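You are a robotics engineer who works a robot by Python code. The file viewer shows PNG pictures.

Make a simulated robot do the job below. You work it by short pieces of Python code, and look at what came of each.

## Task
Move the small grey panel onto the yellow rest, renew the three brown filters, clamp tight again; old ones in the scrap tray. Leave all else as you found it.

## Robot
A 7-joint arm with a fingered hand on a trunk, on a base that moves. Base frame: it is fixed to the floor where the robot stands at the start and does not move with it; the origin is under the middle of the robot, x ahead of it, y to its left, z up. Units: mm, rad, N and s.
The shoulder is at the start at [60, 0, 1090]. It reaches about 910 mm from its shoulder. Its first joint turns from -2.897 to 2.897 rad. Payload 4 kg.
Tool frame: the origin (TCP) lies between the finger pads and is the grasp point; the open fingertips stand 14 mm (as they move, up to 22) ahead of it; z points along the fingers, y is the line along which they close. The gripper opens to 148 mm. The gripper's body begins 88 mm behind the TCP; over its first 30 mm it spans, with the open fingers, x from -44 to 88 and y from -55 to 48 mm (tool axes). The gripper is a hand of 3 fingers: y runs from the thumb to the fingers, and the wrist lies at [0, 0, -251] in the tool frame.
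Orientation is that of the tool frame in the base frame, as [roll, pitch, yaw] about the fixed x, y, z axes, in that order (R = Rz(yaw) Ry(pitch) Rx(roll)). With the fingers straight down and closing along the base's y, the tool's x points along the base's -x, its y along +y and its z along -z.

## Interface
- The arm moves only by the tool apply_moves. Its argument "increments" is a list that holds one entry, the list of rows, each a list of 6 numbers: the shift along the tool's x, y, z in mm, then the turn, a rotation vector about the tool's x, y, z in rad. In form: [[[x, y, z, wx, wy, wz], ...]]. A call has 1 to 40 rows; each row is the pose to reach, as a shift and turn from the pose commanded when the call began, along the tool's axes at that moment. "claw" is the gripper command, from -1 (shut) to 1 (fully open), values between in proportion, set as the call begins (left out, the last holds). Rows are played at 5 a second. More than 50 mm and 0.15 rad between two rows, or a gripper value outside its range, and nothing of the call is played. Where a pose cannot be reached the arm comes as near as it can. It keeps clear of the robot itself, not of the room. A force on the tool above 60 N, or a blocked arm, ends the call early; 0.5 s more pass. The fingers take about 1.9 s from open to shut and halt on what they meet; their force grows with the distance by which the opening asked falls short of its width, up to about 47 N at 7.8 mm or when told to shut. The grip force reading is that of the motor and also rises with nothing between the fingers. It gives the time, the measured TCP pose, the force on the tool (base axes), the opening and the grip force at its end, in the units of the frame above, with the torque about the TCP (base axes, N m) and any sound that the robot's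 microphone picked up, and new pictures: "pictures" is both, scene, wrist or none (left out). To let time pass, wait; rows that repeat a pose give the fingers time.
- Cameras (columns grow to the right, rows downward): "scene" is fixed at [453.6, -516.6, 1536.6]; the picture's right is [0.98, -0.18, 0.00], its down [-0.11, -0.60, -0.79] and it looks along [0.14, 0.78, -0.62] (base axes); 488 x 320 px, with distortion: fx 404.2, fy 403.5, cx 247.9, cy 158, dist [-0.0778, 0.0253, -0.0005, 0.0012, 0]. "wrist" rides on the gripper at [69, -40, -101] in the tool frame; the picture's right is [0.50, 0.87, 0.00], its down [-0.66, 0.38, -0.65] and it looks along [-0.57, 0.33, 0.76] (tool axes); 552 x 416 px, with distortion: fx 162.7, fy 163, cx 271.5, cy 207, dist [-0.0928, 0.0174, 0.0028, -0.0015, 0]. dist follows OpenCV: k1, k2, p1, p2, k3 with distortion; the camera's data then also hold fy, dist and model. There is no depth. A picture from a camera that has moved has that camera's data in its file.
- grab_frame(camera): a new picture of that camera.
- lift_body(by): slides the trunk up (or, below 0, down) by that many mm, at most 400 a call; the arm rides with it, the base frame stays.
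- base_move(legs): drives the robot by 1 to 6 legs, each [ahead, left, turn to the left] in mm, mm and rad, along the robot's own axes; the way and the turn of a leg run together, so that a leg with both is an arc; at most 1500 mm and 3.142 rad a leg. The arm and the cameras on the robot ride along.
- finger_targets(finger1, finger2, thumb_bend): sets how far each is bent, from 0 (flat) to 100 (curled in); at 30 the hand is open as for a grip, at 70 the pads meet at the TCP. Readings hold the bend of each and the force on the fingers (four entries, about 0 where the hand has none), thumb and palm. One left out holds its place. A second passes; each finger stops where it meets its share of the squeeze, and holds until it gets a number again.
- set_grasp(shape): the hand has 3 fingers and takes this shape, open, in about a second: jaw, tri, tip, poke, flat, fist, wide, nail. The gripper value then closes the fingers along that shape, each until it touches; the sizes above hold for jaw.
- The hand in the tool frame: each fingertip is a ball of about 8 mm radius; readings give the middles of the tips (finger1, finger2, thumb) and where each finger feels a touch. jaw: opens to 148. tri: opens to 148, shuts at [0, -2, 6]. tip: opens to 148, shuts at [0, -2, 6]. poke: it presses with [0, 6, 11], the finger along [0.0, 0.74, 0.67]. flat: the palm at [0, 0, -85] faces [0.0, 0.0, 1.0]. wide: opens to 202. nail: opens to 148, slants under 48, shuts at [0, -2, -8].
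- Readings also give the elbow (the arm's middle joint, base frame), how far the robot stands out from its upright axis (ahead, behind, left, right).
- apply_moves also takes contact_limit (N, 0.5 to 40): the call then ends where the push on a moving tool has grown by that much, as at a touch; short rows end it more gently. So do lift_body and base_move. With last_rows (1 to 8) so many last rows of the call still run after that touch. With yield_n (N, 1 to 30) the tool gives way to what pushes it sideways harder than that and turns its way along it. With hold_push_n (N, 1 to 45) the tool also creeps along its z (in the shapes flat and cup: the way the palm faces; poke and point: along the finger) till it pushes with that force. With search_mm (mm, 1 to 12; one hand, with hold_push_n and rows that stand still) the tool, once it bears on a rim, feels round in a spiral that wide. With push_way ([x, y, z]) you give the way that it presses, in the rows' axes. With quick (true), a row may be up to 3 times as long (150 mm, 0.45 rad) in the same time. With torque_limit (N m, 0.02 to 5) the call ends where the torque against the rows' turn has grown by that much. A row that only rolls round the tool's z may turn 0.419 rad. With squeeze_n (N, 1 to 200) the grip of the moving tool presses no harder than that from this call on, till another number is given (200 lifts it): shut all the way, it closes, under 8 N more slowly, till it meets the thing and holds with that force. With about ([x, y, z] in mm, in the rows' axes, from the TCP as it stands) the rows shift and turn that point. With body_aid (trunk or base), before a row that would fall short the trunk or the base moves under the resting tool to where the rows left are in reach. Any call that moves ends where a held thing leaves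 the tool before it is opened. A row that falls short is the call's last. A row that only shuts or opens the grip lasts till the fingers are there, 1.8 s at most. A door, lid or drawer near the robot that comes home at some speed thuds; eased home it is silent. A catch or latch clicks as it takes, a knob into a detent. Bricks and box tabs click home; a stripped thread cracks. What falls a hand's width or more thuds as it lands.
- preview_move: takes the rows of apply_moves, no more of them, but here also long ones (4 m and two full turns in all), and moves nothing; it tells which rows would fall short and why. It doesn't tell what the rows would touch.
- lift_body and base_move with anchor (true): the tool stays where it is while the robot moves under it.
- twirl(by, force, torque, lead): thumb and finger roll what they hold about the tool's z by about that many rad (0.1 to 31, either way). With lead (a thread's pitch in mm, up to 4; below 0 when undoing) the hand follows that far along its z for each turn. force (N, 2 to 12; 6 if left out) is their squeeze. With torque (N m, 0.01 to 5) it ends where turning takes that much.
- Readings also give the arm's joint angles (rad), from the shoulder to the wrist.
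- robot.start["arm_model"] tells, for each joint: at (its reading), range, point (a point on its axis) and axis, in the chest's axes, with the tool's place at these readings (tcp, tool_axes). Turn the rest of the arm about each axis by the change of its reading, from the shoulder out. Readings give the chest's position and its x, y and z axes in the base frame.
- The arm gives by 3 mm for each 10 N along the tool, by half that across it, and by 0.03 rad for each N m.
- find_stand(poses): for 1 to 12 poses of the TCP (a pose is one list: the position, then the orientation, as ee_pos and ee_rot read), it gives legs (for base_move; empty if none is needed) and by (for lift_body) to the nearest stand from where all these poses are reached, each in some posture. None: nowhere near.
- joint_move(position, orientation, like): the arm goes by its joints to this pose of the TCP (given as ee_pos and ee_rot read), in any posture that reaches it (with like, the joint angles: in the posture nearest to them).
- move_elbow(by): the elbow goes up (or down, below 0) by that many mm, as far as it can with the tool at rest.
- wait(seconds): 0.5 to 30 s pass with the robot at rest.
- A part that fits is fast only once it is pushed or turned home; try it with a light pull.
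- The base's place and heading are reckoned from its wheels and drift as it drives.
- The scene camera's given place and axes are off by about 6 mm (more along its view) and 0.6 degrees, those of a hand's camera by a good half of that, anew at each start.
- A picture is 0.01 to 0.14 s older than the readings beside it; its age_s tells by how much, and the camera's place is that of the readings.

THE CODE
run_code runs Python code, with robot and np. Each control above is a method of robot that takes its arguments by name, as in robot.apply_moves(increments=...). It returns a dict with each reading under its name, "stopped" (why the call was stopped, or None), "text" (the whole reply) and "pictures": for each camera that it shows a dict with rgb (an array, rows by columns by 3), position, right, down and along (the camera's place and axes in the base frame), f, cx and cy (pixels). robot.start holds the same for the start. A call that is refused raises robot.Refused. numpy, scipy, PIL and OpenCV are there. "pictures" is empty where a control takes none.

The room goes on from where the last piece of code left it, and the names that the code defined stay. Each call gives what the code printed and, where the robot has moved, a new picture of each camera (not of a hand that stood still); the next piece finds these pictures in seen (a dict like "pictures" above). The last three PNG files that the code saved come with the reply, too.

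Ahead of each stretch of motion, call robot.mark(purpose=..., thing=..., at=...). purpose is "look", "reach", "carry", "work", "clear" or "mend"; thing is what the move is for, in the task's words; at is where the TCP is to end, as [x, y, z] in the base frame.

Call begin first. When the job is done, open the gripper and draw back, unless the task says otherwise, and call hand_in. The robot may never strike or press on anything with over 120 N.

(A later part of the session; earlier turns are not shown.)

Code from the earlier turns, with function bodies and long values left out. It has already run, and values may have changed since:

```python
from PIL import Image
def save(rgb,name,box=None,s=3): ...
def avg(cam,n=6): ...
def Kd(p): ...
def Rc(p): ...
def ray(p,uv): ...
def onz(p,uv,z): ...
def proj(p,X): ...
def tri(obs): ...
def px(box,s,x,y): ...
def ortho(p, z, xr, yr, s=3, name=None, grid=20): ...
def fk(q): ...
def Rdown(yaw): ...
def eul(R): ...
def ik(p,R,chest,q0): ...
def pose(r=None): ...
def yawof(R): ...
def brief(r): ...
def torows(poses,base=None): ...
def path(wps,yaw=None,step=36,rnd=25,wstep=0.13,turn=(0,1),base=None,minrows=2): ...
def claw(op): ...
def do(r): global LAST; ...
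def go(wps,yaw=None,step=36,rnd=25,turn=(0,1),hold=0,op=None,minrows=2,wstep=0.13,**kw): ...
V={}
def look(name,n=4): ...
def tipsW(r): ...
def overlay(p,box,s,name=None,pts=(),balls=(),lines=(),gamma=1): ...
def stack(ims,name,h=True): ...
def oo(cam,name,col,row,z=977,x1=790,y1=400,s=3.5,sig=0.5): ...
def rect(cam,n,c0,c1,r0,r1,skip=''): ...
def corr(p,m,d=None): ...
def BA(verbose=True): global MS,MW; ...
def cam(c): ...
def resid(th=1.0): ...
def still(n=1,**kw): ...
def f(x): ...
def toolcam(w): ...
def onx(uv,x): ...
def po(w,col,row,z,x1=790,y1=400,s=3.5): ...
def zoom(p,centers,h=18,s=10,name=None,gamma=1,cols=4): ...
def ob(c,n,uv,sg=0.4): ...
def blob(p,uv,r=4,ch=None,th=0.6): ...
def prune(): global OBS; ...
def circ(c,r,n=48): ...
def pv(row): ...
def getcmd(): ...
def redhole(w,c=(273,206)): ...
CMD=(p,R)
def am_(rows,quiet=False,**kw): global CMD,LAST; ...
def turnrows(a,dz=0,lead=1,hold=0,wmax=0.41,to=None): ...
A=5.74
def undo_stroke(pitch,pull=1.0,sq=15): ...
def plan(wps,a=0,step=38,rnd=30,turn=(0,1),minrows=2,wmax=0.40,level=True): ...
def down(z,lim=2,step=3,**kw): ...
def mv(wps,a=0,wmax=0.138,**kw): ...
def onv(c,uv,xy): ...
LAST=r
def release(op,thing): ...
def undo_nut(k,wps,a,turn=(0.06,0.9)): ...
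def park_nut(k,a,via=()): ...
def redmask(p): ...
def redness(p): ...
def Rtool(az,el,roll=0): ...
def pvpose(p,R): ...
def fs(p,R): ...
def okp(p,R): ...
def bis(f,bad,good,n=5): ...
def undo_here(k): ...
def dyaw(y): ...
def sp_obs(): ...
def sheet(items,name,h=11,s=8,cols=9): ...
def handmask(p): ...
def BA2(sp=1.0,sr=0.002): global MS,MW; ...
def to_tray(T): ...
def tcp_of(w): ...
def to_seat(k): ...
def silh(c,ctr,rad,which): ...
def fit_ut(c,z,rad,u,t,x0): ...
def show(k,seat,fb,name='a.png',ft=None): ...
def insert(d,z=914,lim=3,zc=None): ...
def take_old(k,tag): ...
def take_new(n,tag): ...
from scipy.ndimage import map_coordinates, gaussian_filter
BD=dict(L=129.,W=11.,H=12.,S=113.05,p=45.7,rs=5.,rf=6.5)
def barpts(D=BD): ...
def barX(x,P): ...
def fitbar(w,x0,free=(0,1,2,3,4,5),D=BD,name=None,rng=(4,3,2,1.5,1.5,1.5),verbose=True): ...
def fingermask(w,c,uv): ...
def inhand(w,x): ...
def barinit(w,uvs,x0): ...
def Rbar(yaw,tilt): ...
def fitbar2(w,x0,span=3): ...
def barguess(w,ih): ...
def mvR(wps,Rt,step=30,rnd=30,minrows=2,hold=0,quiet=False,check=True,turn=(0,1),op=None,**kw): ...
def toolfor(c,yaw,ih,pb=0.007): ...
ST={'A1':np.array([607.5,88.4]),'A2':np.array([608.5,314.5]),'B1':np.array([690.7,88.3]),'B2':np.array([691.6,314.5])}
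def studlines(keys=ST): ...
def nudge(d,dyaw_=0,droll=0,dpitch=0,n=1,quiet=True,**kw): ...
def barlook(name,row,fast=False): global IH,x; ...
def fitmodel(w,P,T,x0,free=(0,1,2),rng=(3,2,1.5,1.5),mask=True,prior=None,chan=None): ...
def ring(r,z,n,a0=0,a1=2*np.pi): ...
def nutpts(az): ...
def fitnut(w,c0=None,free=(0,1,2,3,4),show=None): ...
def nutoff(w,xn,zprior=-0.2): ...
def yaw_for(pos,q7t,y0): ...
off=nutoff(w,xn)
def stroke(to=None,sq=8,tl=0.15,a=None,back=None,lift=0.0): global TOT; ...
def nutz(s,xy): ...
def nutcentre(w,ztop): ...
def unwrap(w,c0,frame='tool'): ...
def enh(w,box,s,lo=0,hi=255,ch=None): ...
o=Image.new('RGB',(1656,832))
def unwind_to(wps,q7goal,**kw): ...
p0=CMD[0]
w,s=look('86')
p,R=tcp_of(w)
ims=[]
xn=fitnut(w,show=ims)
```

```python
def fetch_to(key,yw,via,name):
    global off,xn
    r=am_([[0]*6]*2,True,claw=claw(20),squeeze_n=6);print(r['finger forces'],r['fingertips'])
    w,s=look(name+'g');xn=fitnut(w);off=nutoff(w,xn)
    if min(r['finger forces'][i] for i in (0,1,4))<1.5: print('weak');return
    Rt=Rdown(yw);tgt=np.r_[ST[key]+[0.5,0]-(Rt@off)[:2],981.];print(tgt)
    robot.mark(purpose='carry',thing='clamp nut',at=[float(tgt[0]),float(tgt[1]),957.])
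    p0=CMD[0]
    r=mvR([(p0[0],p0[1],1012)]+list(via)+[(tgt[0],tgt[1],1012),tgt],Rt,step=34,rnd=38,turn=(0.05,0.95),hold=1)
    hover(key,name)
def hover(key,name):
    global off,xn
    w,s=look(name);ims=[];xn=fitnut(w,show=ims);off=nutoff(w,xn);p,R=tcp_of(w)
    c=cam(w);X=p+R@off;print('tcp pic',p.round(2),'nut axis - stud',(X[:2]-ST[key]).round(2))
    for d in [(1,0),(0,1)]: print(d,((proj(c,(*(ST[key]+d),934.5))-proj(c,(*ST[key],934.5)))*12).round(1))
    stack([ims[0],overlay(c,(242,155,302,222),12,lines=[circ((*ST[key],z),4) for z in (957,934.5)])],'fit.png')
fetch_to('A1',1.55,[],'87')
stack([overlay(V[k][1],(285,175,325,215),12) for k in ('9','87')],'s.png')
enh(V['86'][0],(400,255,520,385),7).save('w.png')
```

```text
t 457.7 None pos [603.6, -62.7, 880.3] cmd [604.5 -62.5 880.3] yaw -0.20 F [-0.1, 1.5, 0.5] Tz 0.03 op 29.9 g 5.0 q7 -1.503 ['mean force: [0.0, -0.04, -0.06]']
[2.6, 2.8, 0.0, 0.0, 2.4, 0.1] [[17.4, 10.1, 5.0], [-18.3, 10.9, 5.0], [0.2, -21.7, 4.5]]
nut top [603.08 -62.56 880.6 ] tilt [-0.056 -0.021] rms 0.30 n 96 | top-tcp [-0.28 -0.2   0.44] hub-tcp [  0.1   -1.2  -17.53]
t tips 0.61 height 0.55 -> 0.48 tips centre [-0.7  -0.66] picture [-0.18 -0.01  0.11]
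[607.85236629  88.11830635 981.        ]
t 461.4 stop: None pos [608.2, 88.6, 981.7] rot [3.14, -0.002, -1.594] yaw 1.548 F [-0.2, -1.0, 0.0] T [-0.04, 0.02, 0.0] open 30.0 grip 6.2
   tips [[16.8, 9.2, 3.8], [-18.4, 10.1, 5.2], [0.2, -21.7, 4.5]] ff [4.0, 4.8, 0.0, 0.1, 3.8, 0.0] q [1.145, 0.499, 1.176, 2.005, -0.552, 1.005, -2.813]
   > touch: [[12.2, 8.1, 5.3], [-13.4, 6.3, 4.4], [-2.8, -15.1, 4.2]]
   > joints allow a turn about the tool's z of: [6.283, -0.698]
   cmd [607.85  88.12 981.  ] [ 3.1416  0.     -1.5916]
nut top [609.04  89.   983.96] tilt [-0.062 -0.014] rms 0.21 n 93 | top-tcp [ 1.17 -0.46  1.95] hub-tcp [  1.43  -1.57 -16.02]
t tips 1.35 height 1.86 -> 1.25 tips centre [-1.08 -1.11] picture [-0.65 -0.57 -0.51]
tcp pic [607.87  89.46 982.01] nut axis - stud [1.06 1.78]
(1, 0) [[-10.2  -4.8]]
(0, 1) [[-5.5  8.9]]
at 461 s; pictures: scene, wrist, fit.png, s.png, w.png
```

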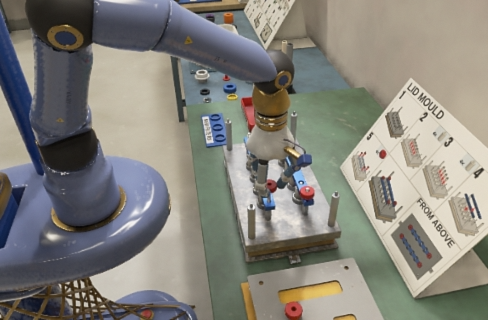

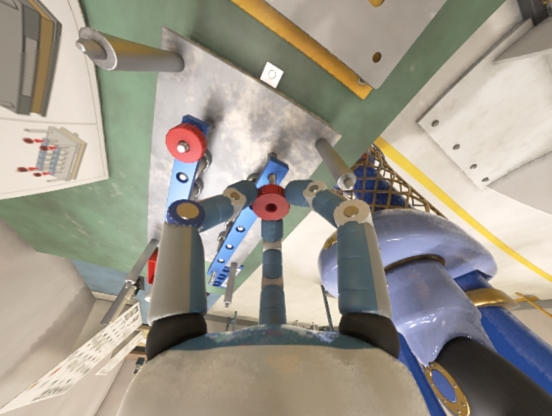

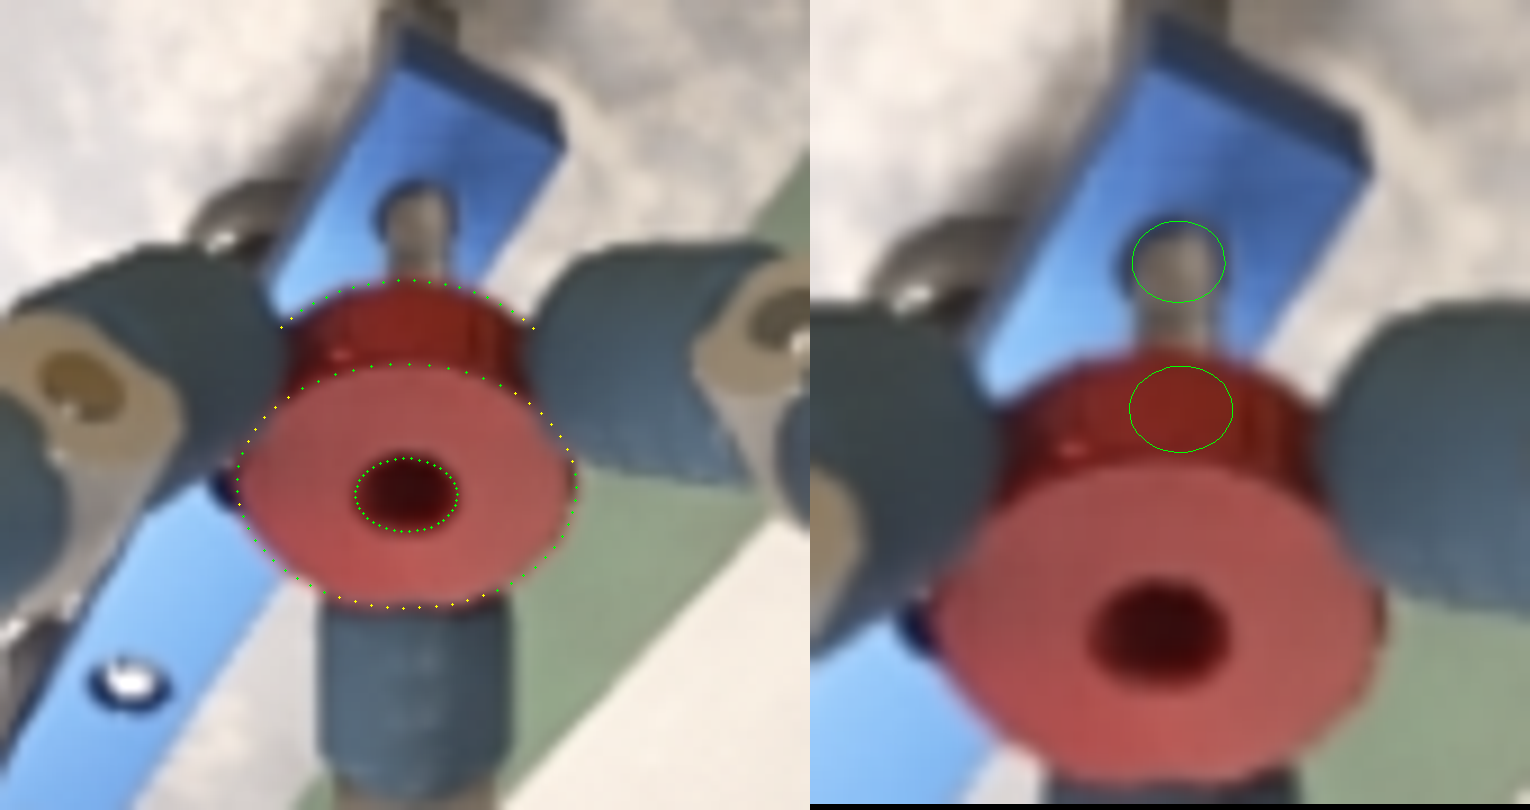

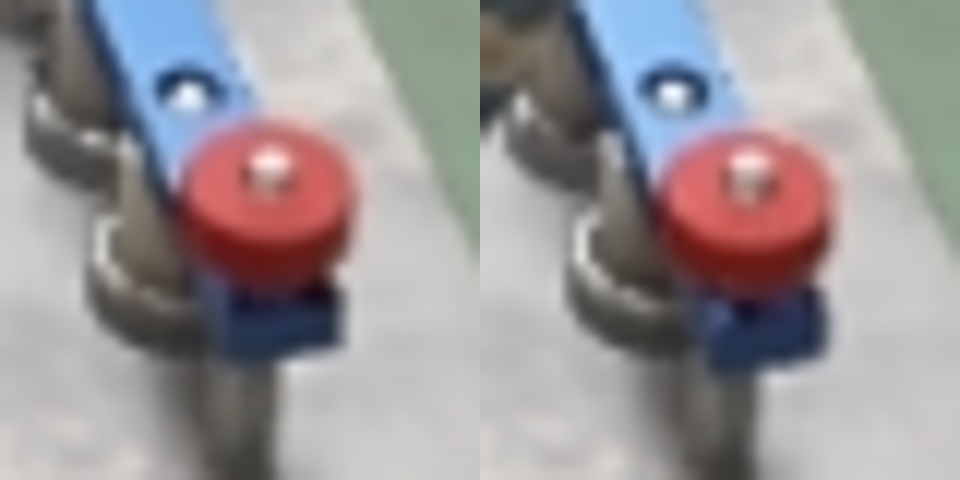

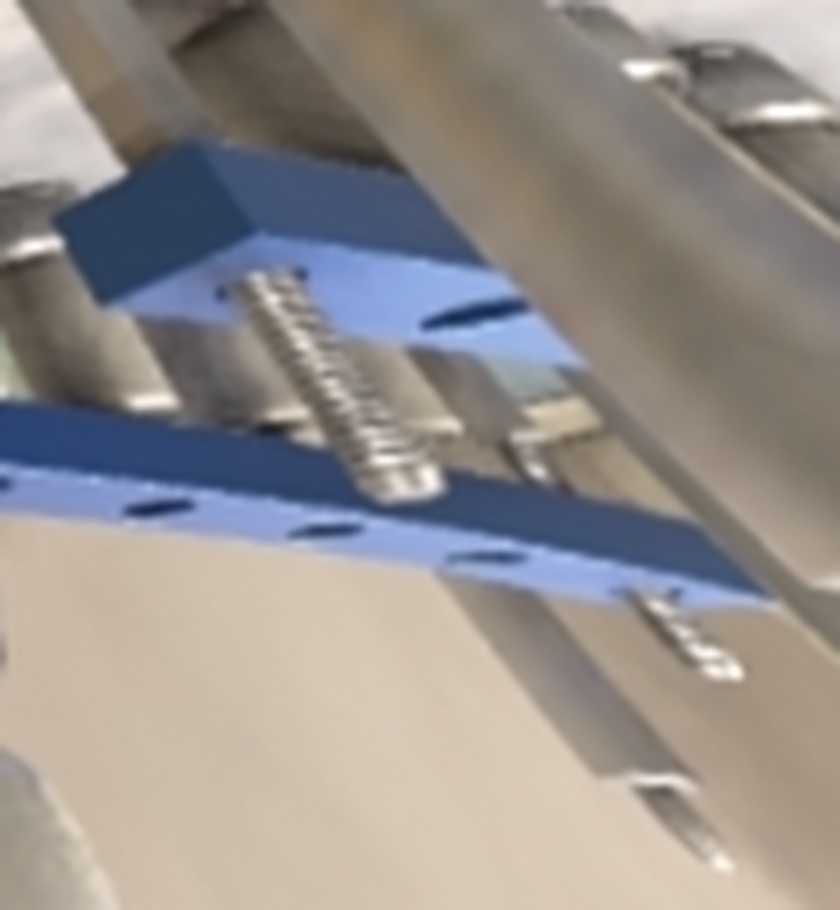

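```python
def barlines(x):
    L=BD['L'];W=11;top=np.array([[-W,-L,0],[W,-L,0],[W,L,0],[-W,L,0],[-W,-L,0]],float)
    dens=lambda P:np.vstack([np.linspace(P[i],P[i+1],30) for i in range(len(P)-1)])
    return [barX(x,dens(top)),barX(x,dens(np.array([[-W,-L,-12],[-W,L,-12]],float)))]+[barX(x,circ((0,u,0),6.5 if abs(u)<100 else 5)) for u in (-113,-68.5,-22.85,22.85,68.5,113)]
c=cam(V['86'][0])
xa=np.array([608.3,201.5,934.5,0,0,-0.003]);xb=np.array([691.9,201.5,934.5,0,0,-0.004])
overlay(c,(370,255,520,385),7,'w.png',lines=barlines(xa)+barlines(xb)+[circ((*ST[k],957),4) for k in ST])
for k in ('76','86','87'): pass
stack([overlay(V[k][1],(262,118,322,218),9) for k in ('66','75','9','87')],'s.png')
```

```text
at 461 s; pictures: w.png
```

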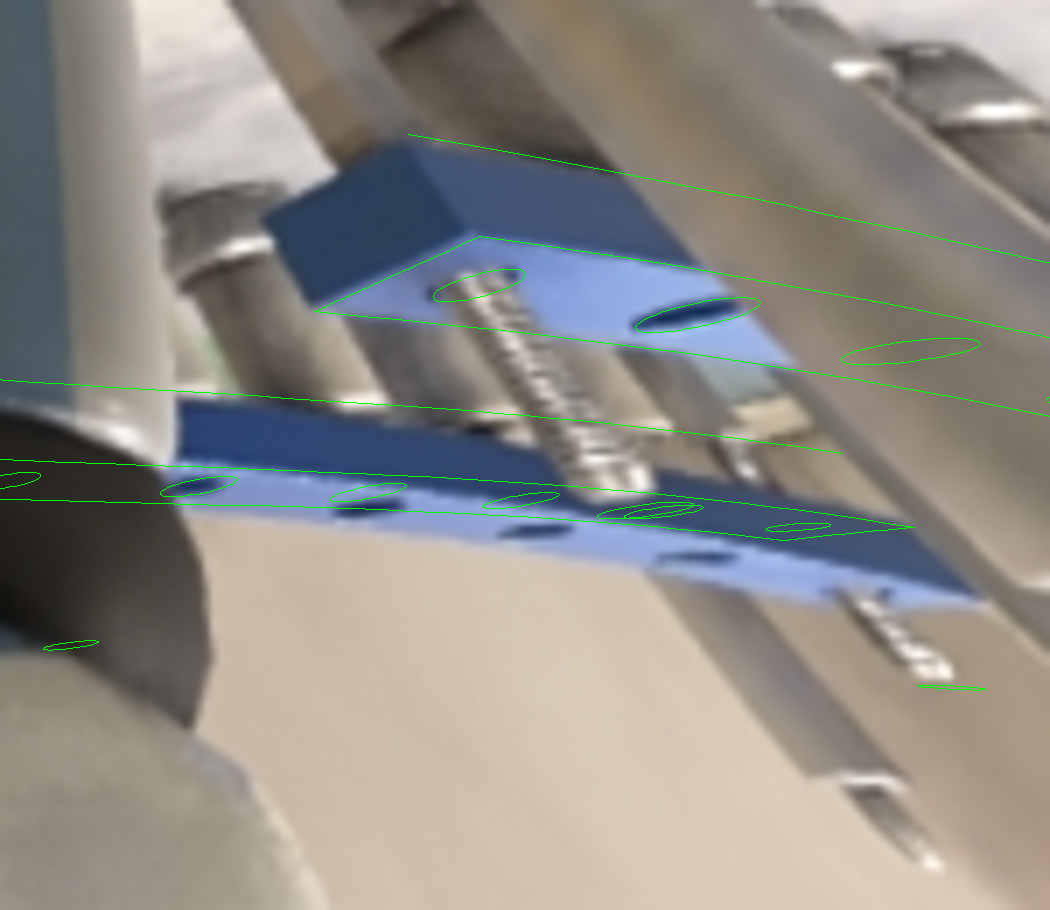

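```python
ks=('80','81_1','81_2','82','83')
stack([overlay(cam(V[k][0]),(132,248,172,298),9,lines=barlines(xb)[:1]) for k in ks],'w.png')
c=cam(V['82'][0]);print(proj(c,(691.6,314.5,934.5)),proj(c,(691.6,314.5,935.5)))
c=cam(V['86'][0])
for nm,uv,xy in [('B2 hole',(857,595),ST['B2']),('f4',(696,557),(691.4,269.7)),('f3',(535,531),(691.3,224)),('f2',(368,509),(691.1,178.3))]:
    u=np.array(px((370,255,520,385),7,*uv));zz=np.linspace(925,955,301);e=np.linalg.norm(proj(c,np.c_[np.tile(xy,(301,1)),zz])-u,axis=1);print(nm,zz[e.argmin()],e.min())
```

```text
[[148.5995437  266.85222354]] [[148.25553215 267.45962322]]
B2 hole 944.4 0.7411704148578818
f4 941.3 0.6867376826812817
f3 938.9 1.0339395474408186
f2 936.5 1.4646587120379688
at 461 s; pictures: w.png
```

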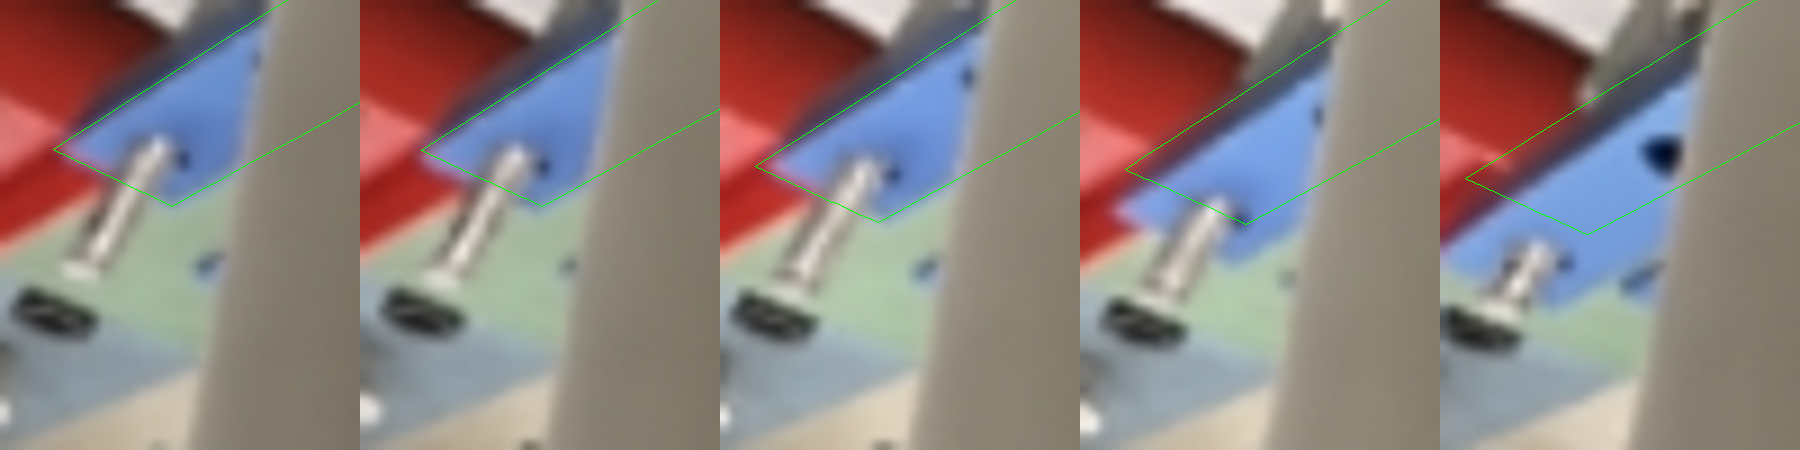

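```python
def seatnut(d,name,zend=-25.5):
    r=am_(torows([(CMD[0]+np.array([d[0],d[1],dz]),CMD[1]) for dz in np.linspace(-2.5,zend,9)],CMD),contact_limit=2.5)
    w,s=look(name);print(tcp_of(w)[0]);enh(w,(235,165,310,240),10).save('fit.png');return r
def protr(k):
    w=V[k][0];p,R=tcp_of(w);c0=nutcentre(w,p[2]+0.5);c=cam(w);u=proj(c,c0)[0]
    vv=u[1]-8+0.1*np.arange(200);col=map_coordinates(w['rgb'][...,1].astype(float),[vv,np.full(200,u[0])],order=3)
    g=np.gradient(gaussian_filter(col,3));j=np.argmin(g[85:])+85
    return round((vv[j]-u[1])/0.81-3.6,2)
r=seatnut((-1.2,-0.8),'88');print(protr('88'))
```

```text
t 463.0 stop: stopped in row 6: the force on the tool changed by as much as was asked; the commanded pose now lies on the row's line, as far along as the tool got pos [607.3, 86.2, 972.6] rot [-3.142, -0.002, -1.596] yaw 1.546 F [0.6, 0.3, -0.8] T [0.04, 0.0, -0.02] open 29.6 grip 6.2
   tips [[16.8, 9.2, 3.8], [-18.2, 10.8, 4.8], [0.3, -21.4, 4.5]] ff [3.9, 5.2, 0.0, 0.0, 3.6, 0.0] q [1.14, 0.51, 1.161, 2.021, -0.569, 0.981, -2.805]
   > touch: [[12.0, 8.0, 4.9], [-10.9, 8.5, 4.4], [-2.1, -16.1, 5.1]]
   > joints allow a turn about the tool's z of: [6.283, -0.698]
   > stopped in row 6: the force on the tool changed by as much as was asked; the commanded pose now lies on the row's line, as far along as the tool got
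   cmd [606.63  87.4  971.91] [-3.1404 -0.     -1.5898]
[606.67964308  87.936389   972.11812342]
10.6
at 463 s; pictures: scene, wrist, fit.png
```

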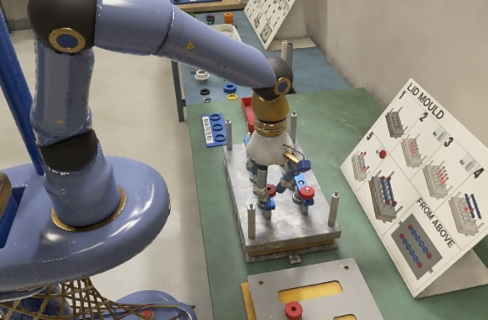

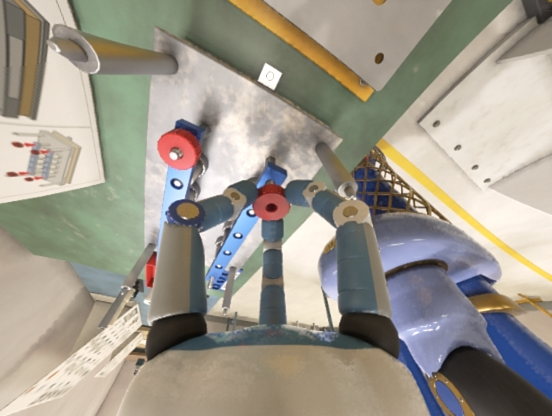

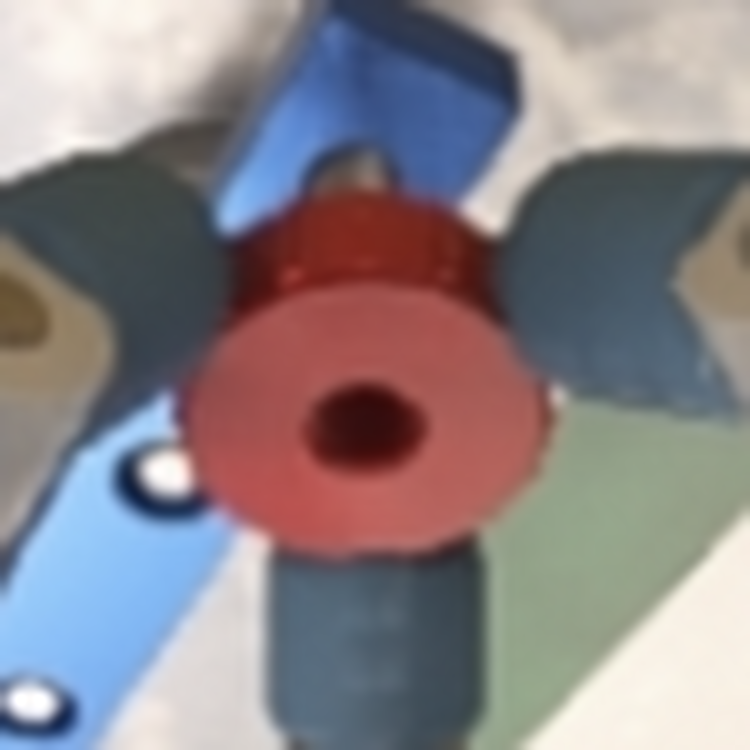

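```python
ims=[];xn=fitnut(V['88'][0],show=ims)
r=am_(torows([(CMD[0]+np.array([0.0,0.9,dz]),CMD[1]) for dz in (0,-1.5,-4,-7,-10,-13,-16.4)],CMD),contact_limit=3)
w,s=look('89');print(tcp_of(w)[0],protr('89'));enh(w,(235,165,310,240),10).save('fit.png')
```

```text
nut top [607.66  87.24 974.21] tilt [-0.033 -0.043] rms 0.22 n 92 | top-tcp [ 0.98 -0.7   2.09] hub-tcp [  1.75  -1.3  -15.89]
t 465.1 stop: stopped in row 7: the force on the tool changed by as much as was asked; the commanded pose now lies on the row's line, as far along as the tool got pos [606.8, 87.7, 958.6] rot [-3.14, 0.0, -1.59] yaw 1.552 F [2.2, -1.2, -2.1] T [0.0, -0.07, -0.01] open 29.4 grip 6.2
   tips [[17.7, 9.6, 4.6], [-18.1, 9.7, 4.3], [0.4, -22.2, 4.9]] ff [4.5, 4.8, 0.0, 0.0, 4.2, 0.0] q [1.114, 0.531, 1.131, 2.04, -0.6, 0.948, -2.786]
   > touch: [[11.0, 8.2, 4.2], [-11.0, 7.1, 4.9], [-2.3, -16.5, 4.8]]
   > joints allow a turn about the tool's z of: [6.283, -0.698]
   > stopped in row 7: the force on the tool changed by as much as was asked; the commanded pose now lies on the row's line, as far along as the tool got
   cmd [606.68  88.26 958.52] [-3.1409 -0.0005 -1.5914]
[605.98040149  87.3193414  958.14967705] -1.13
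at 465 s; pictures: scene, wrist, fit.png
```

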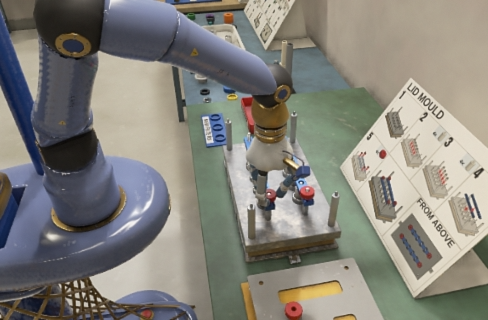

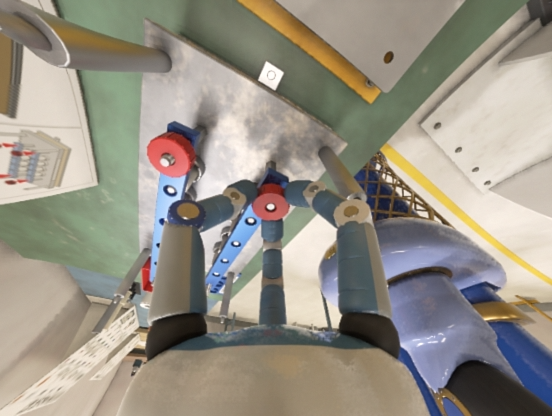

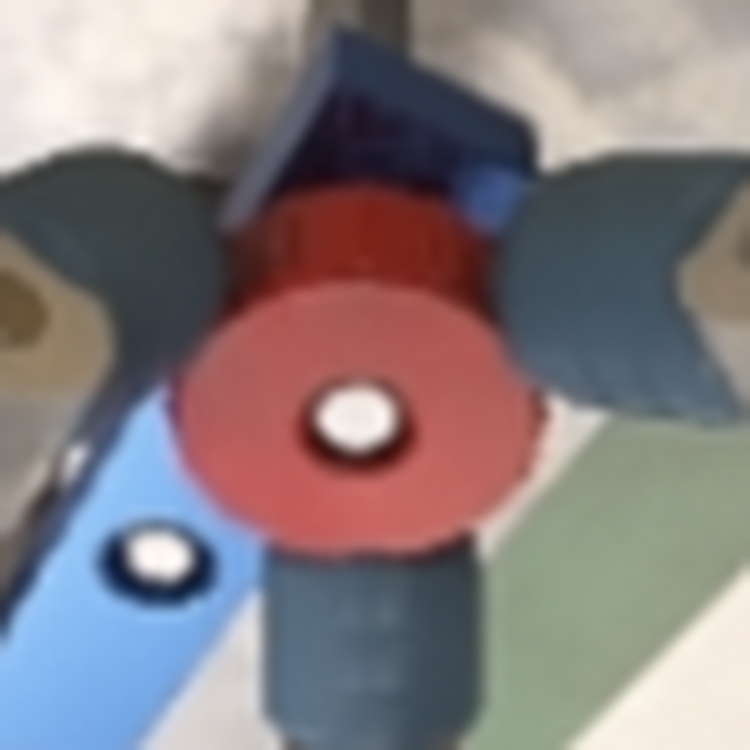

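```python
robot.mark(purpose='work',thing='clamp nut',at=[608.,88.1,953.5])
r=am_(turnrows(-A,-A*0.2-0.3,lead=0,to=(608.0,88.1)),True,torque_limit=0.15,squeeze_n=8);TOT=A
look('90_0');print(protr('90_0'))
for i in range(1,4):
    if r['stopped']: break
    r=stroke(lift=0.3);look('90_%d'%i);print(TOT,protr('90_%d'%i))
def farend(k,key,s=9,hw=20,hh=25):
    c=cam(V[k][0]);u=proj(c,(*ST[key],942))[0].round().astype(int)
    return overlay(c,(u[0]-hw,u[1]-hh,u[0]+hw,u[1]+hh),s)
stack([farend('90_%d'%j,'A2') for j in range(i+1)],'w.png')
```

```text
t 468.4 None pos [608.6, 85.9, 956.6] cmd [608.   88.1 957.1] yaw 2.09 F [2.9, -2.1, -2.1] Tz 0.05 op 30.1 g 8.1 q7 2.391 []
-0.27
t 472.8 None pos [607.7, 88.4, 957.7] cmd [608.   88.1 957.4] yaw 1.56 F [1.4, -0.3, 0.3] Tz 0.02 op 42.2 g 0.1 q7 -2.798 []
t 476.9 None pos [608.1, 87.0, 957.0] cmd [608.   88.1 955.9] yaw 2.09 F [-0.8, 0.1, 0.2] Tz 0.07 op 30.3 g 5.5 q7 2.403 []
11.48 0.6
t 481.3 None pos [607.9, 86.2, 956.1] cmd [608.   88.1 956.2] yaw 1.56 F [0.2, -1.3, -0.3] Tz -0.02 op 41.1 g 0.1 q7 -2.793 []
t 485.8 None pos [608.5, 87.9, 955.4] cmd [608.   88.1 954.8] yaw 2.09 F [-1.0, 0.8, 1.3] Tz 0.02 op 29.2 g 5.5 q7 2.396 []
17.22 1.83
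t 490.2 None pos [608.2, 87.8, 955.4] cmd [608.   88.1 955.1] yaw 1.55 F [-0.5, -0.5, 0.5] Tz 0.01 op 41.0 g 0.1 q7 -2.798 []
t 494.5 None pos [608.7, 85.9, 953.3] cmd [608.   88.1 953.6] yaw 2.09 F [-1.4, -3.1, -0.6] Tz 0.03 op 26.4 g 7.8 q7 2.4 []
22.96 2.82
at 494 s; pictures: scene, wrist, w.png
```

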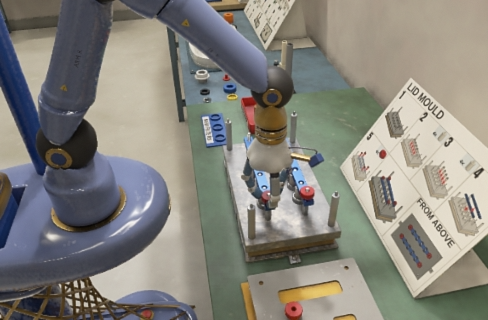

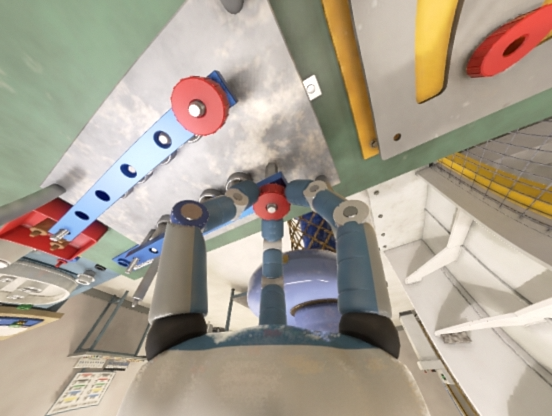

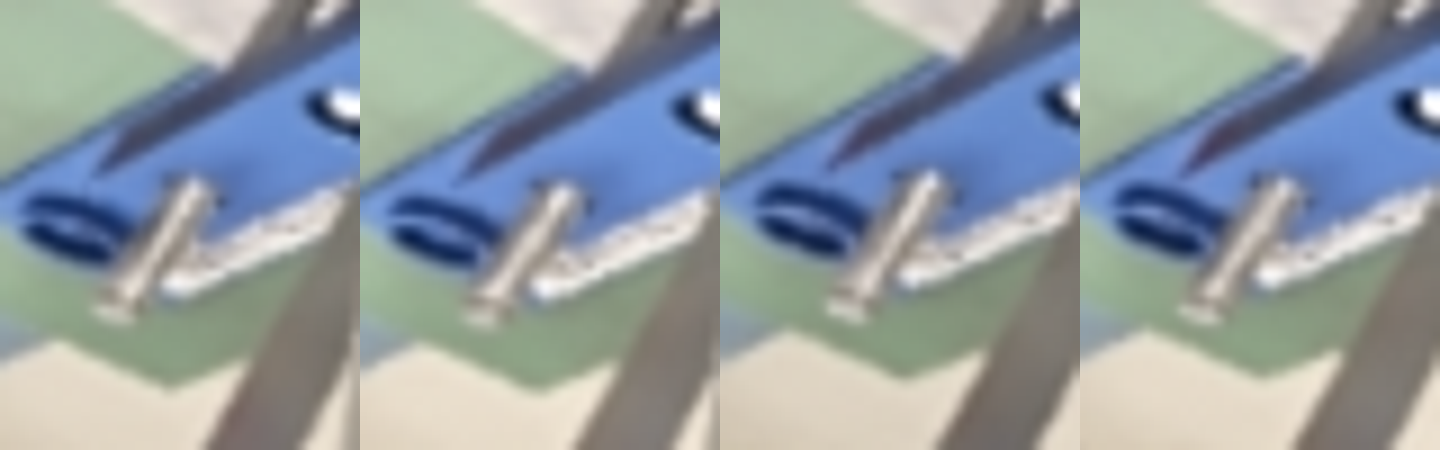

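```python
robot.mark(purpose='clear',thing='clamp nut',at=[608.,88.,982.])
am_([[0]*6],True,claw=claw(43))
robot.mark(purpose='mend',thing='clamp nut',at=[692.2,87.7,951.2])
r=mvR([(608,88.1,986),(692.2,87.7,986),(692.2,87.7,951.2)],Rdown(yawof(CMD[1])-0.25),step=26,rnd=16,quiet=True)
if r['stopped'] is None:
    r=am_(turnrows(A,A*0.2,lead=3),claw=claw(20),squeeze_n=24)
    look('91');print(protr('91'))
    am_(turnrows(-A,0,lead=1),True,claw=claw(42))
    r=am_(turnrows(A,A*0.2,lead=2),claw=claw(20),squeeze_n=8)
    look('92');print(protr('92'))
    stack([farend(k,'B2') for k in ('79','91','92')],'w.png')
```

```text
t 495.7 None pos [607.3, 89.4, 954.2] cmd [608.   88.1 953.6] yaw 2.09 F [-0.5, 0.3, -1.0] Tz -0.04 op 42.9 g 0.1 q7 2.396 ['mean force: [-0.5, -1.32, 0.15]']
t 497.7 None pos [691.5, 85.5, 951.2] cmd [692.2  87.7 951.2] yaw 1.85 F [-0.6, 0.3, -1.5] Tz 0.01 op 43.0 g 0.1 q7 2.646 []
t 502.1 stop: None pos [693.2, 91.1, 951.1] rot [-3.142, 0.0, -1.839] yaw 1.303 F [2.9, 10.0, -1.9] T [-0.03, 0.05, -0.03] open 29.8 grip 24.2
   tips [[18.9, 10.0, 4.7], [-13.8, 9.3, 3.4], [0.4, -18.3, 3.7]] ff [23.1, 18.7, 0.0, 0.0, 18.5, 0.1] q [0.934, 0.836, 1.162, 1.712, -0.829, 1.173, -2.412]
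   > touch: [[14.5, 8.2, 4.6], [-9.2, 8.0, 4.2], [0.8, -13.7, 4.3]]
   > joints allow a turn about the tool's z of: [6.283, -0.698]
   cmd [692.2   87.7  952.35] [-3.1416  0.     -1.8414]
4.67
t 507.2 None pos [691.4, 86.6, 952.4] cmd [692.2  87.7 952.3] yaw 1.84 F [0.1, -0.1, 0.1] Tz 0.02 op 42.0 g 0.1 q7 2.66 []
t 511.4 stop: None pos [693.3, 86.8, 954.5] rot [-3.14, -0.002, -1.836] yaw 1.306 F [1.2, -3.0, -0.8] T [0.0, 0.03, -0.04] open 27.6 grip 8.0
   tips [[17.0, 10.4, 4.8], [-17.5, 10.7, 5.5], [0.1, -19.9, 4.8]] ff [7.0, 7.0, 0.1, 0.1, 7.4, 0.0] q [0.934, 0.827, 1.155, 1.709, -0.82, 1.173, -2.421]
   > touch: [[11.8, 8.4, 5.5], [-13.4, 7.7, 4.7], [-1.2, -15.6, 4.9]]
   > joints allow a turn about the tool's z of: [6.283, -0.698]
   cmd [692.2  87.7 953.5] [-3.1416  0.     -1.8414]
3.19
at 511 s; pictures: scene, wrist, w.png
```

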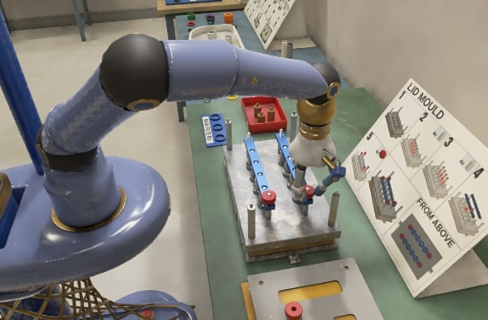

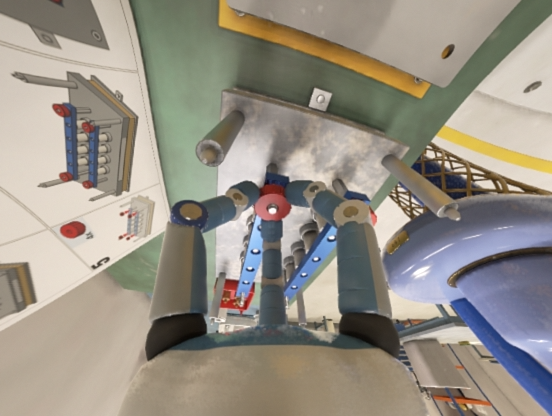

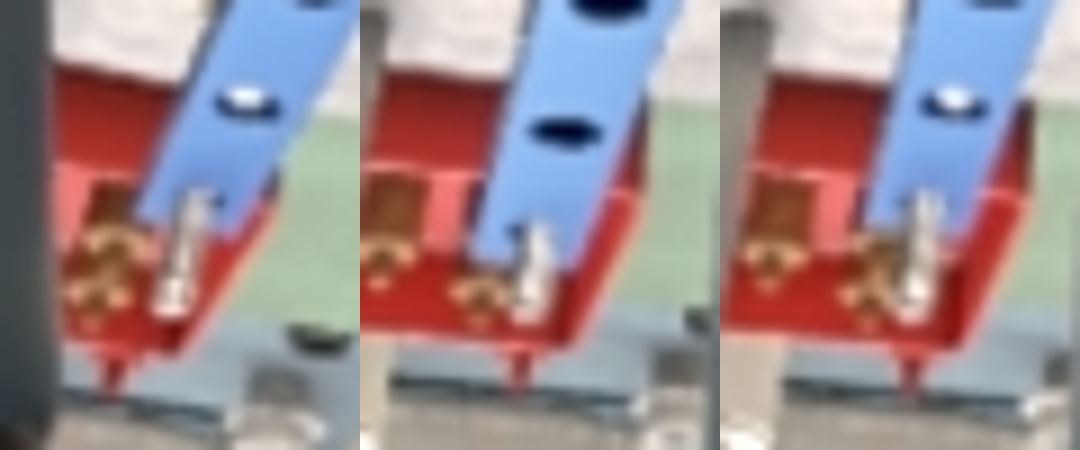

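```python
robot.mark(purpose='clear',thing='clamp nut',at=[692.,88.,1008.])
am_([[0]*6],True,claw=claw(43))
robot.mark(purpose='reach',thing='clamp nut',at=[604.,-136.,880.3])
p0=CMD[0]
r=mvR([(p0[0],p0[1],1012),(630,-70,1005),(604,-136,935),(604,-136,880.3)],Rdown(0.8),step=42,rnd=45,turn=(0.1,0.9),quiet=True)
w,s=look('93');p,R=tcp_of(w);print(p);xn=fitnut(w)
if r['stopped'] is None and np.linalg.norm((xn[:3]-p)[:2])<5:
    fetch_to('A2',2.25,[],'94')
```

```text
t 512.8 None pos [692.3, 88.2, 953.0] cmd [692.2  87.7 953.5] yaw 1.30 F [-0.5, 0.4, -1.2] Tz 0.02 op 43.5 g 0.1 q7 -2.417 ['mean force: [0.71, -1.25, -0.04]']
t 515.4 None pos [602.3, -137.1, 880.6] cmd [ 604.  -136.   880.3] yaw 0.80 F [0.0, -0.2, 0.6] Tz 0.02 op 43.7 g 0.1 q7 -2.412 []
[ 603.34416412 -135.15716603  881.48450047]
nut top [ 603.02 -137.54  882.61] tilt [-0.032  0.037] rms 0.40 n 113 | top-tcp [-0.33 -2.38  1.13] hub-tcp [ -1.    -2.96 -16.85]
t 516.7 None pos [602.5, -137.3, 880.6] cmd [ 604.  -136.   880.3] yaw 0.80 F [0.6, 0.7, -0.9] Tz 0.01 op 28.5 g 6.4 q7 -2.412 ['mean force: [0.28, -0.05, 0.22]']
[4.4, 5.1, 0.0, 0.1, 4.2, 0.0] [[18.2, 9.4, 4.8], [-18.1, 9.7, 5.9], [-0.6, -20.2, 5.1]]
nut top [ 602.32 -135.64  882.34] tilt [-0.053  0.001] rms 0.28 n 92 | top-tcp [-1.2  -0.33  0.88] hub-tcp [ -1.22  -1.28 -17.1 ]
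t tips 0.72 height 0.94 -> 0.65 tips centre [-0.03  0.21] picture [ 0.51  0.97 -0.13]
[609.38291469 315.32724868 981.        ]
t 521.1 stop: None pos [608.8, 314.6, 980.1] rot [3.136, 0.0, -0.893] yaw 2.249 F [0.1, 0.6, -1.6] T [0.0, 0.04, -0.01] open 28.5 grip 6.6
   tips [[18.2, 9.4, 4.8], [-18.1, 9.7, 5.9], [-0.6, -20.2, 5.1]] ff [4.3, 4.9, 0.0, 0.1, 4.2, 0.1] q [0.609, 0.742, 1.361, 1.92, -0.796, 1.18, -2.763]
   > touch: [[11.9, 8.1, 5.0], [-12.8, 8.2, 4.6], [-1.4, -14.1, 4.8]]
   > joints allow a turn about the tool's z of: [6.283, -0.524]
   cmd [609.38 315.33 981.  ] [ 3.1416  0.     -0.8916]
nut top [607.71 316.71 981.23] tilt [-0.013 -0.025] rms 0.25 n 94 | top-tcp [-0.41 -0.14  0.05] hub-tcp [  0.03  -0.37 -17.94]
t tips -0.21 height 0.22 -> -0.04 tips centre [-0.03  0.21] picture [-0.11  0.39 -0.1 ]
tcp pic [608.13 316.86 981.17] nut axis - stud [-0.71  2.21]
(1, 0) [[-4.2 -9.5]]
(0, 1) [[-10.9   3.8]]
at 521 s; pictures: scene, wrist, fit.png
```

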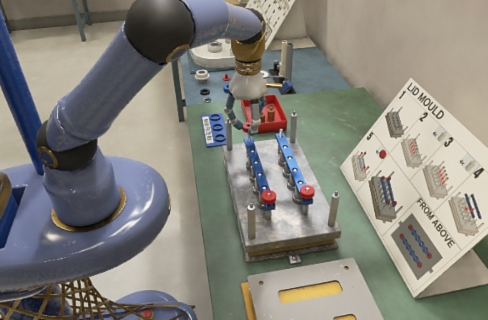

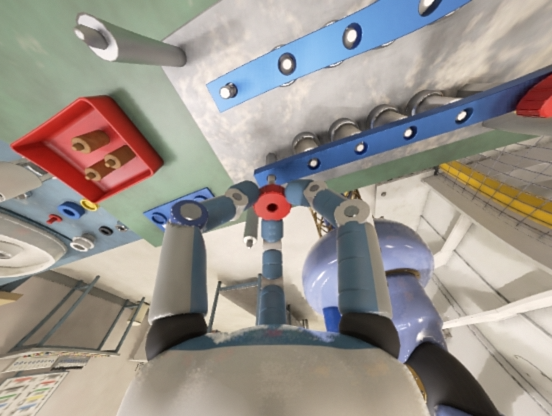

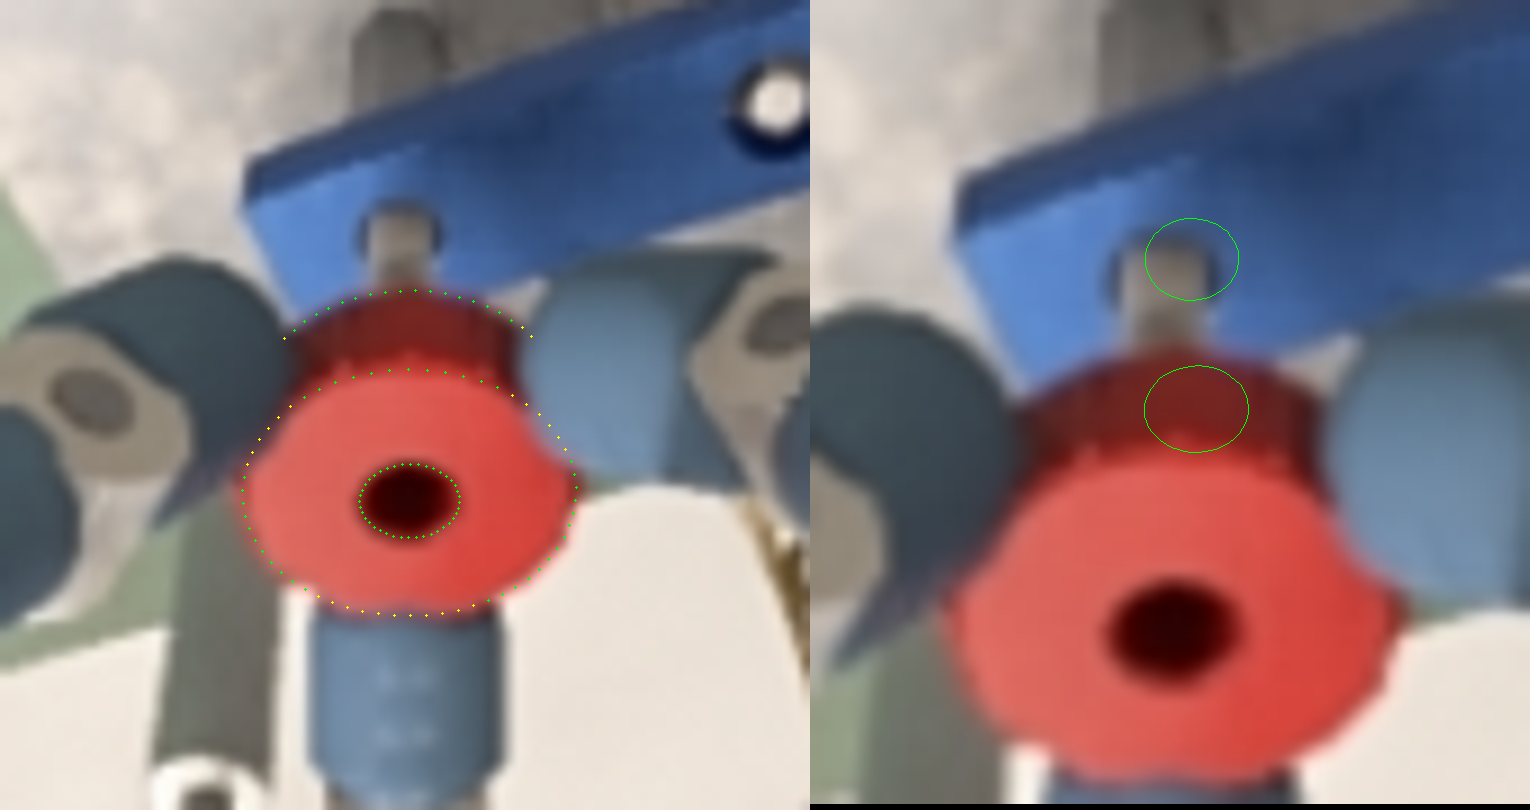

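```python
r=seatnut((-0.35,0.7),'95',-23.5);print(protr('95'))
```

```text
t 523.8 stop: stopped in row 9: the force on the tool changed by as much as was asked; the commanded pose now lies on the row's line, as far along as the tool got pos [609.7, 316.4, 958.2] rot [3.138, -0.001, -0.892] yaw 2.250 F [0.4, -1.9, 0.6] T [0.02, -0.01, 0.01] open 28.5 grip 5.3
   tips [[18.2, 9.4, 4.8], [-18.1, 9.7, 5.9], [-0.6, -20.2, 5.1]] ff [4.6, 5.3, 0.0, 0.0, 4.5, 0.1] q [0.583, 0.768, 1.314, 1.946, -0.838, 1.131, -2.737]
   > touch: [[12.5, 8.5, 4.7], [-13.4, 8.1, 4.5], [-1.7, -15.6, 4.5]]
   > joints allow a turn about the tool's z of: [6.283, -0.524]
   > stopped in row 9: the force on the tool changed by as much as was asked; the commanded pose now lies on the row's line, as far along as the tool got
   cmd [609.14 316.01 957.99] [ 3.1413  0.0005 -0.8916]
[606.82539438 316.23036598 958.87108237]
-1.5
at 524 s; pictures: scene, wrist, fit.png
```

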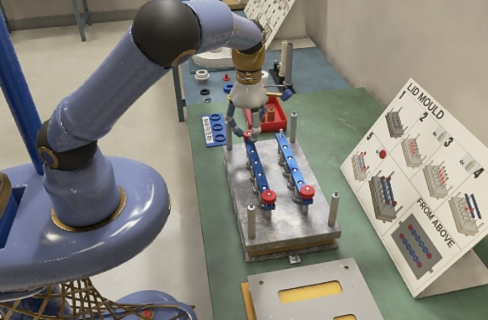

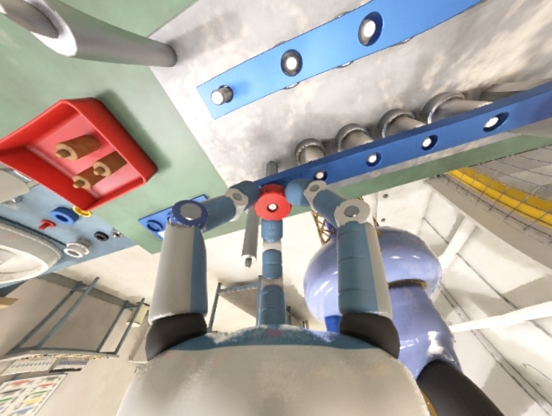

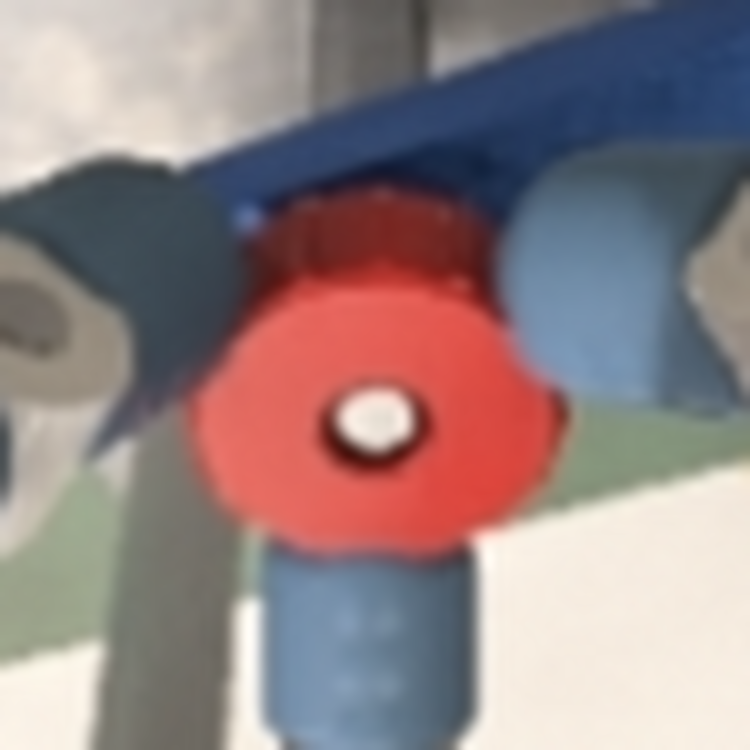

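```python
robot.mark(purpose='work',thing='clamp nut',at=[609.,315.2,953.5])
r=am_(turnrows(-A,-A*0.2-0.5,lead=0,to=(609.0,315.2)),True,torque_limit=0.15,squeeze_n=8);TOT=A
look('96_0');print(protr('96_0'))
for i in range(1,4):
    if r['stopped']: break
    r=stroke(lift=0.3);look('96_%d'%i);print(TOT,protr('96_%d'%i))
if r['stopped'] is None:
    am_(turnrows(3.6,0.0,lead=1),True,claw=claw(42))
    y0=yawof(CMD[1]);r=am_(turnrows(-3.6,-3.6*0.2,lead=2,wmax=0.2),claw=claw(20),squeeze_n=22,torque_limit=0.15)
    d=(y0-yawof(CMD[1]))%(2*np.pi);TOT+=d;print(d,TOT)
    w,s=look('97');print(tcp_of(w)[0],protr('97'))
    stack([enh(V[k][0],(235,165,310,240),8) for k in ('96_3','97')],'fit.png')
```

```text
t 527.0 None pos [609.8, 315.5, 958.2] cmd [609.  315.2 956.3] yaw 2.79 F [0.5, 1.5, 4.3] Tz 0.04 op 27.8 g 7.7 q7 2.335 []
-0.76
t 531.4 None pos [609.6, 315.9, 957.7] cmd [609.  315.2 956.6] yaw 2.26 F [0.4, 0.5, 0.1] Tz 0.01 op 42.6 g 0.1 q7 -2.745 []
t 535.9 None pos [608.2, 315.1, 954.9] cmd [609.  315.2 955.2] yaw 2.79 F [-1.8, 2.5, -0.2] Tz 0.01 op 29.2 g 7.9 q7 2.314 []
11.48 -0.14
t 540.2 None pos [608.0, 314.3, 956.6] cmd [609.  315.2 955.5] yaw 2.26 F [-0.3, -0.4, -0.8] Tz -0.02 op 42.6 g 0.0 q7 -2.751 []
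t 544.5 None pos [608.7, 314.1, 953.6] cmd [609.  315.2 954. ] yaw 2.79 F [-0.8, -2.2, 0.1] Tz 0.03 op 26.7 g 5.3 q7 2.311 []
17.22 1.46
t 549.0 None pos [609.5, 314.8, 954.2] cmd [609.  315.2 954.3] yaw 2.25 F [0.1, -0.2, 0.3] Tz -0.02 op 42.5 g 0.1 q7 -2.745 []
t 553.3 None pos [608.3, 315.3, 952.9] cmd [609.  315.2 952.9] yaw 2.79 F [2.7, 1.1, 0.9] Tz 0.04 op 28.0 g 7.6 q7 2.307 []
22.96 2.94
t 556.8 None pos [608.7, 315.9, 954.1] cmd [609.  315.2 952.9] yaw 0.11 F [0.5, -0.4, 0.2] Tz 0.02 op 43.1 g 0.1 q7 -0.925 []
t 561.9 stop: None pos [606.9, 316.6, 953.1] rot [3.139, 0.0, -0.349] yaw 2.793 F [-2.3, 3.2, 0.0] T [0.02, 0.02, 0.07] open 29.2 grip 22.0
   tips [[18.9, 9.4, 3.5], [-16.0, 9.2, 3.9], [-0.4, -18.4, 3.9]] ff [21.9, 18.4, 0.0, 0.0, 18.9, 0.0] q [-0.316, 0.351, 0.07, 1.958, -0.031, 0.838, 2.325]
   > touch: [[14.0, 7.6, 5.1], [-11.2, 9.1, 3.6], [1.2, -14.2, 3.8]]
   > joints allow a turn about the tool's z of: [1.571, -6.283]
   cmd [609.   315.2  952.18] [ 3.1416  0.0006 -0.3484]
3.6000000622982706 26.560000062298272
[606.30616028 316.86707098 952.81225312] 4.18
at 562 s; pictures: scene, wrist, fit.png
```

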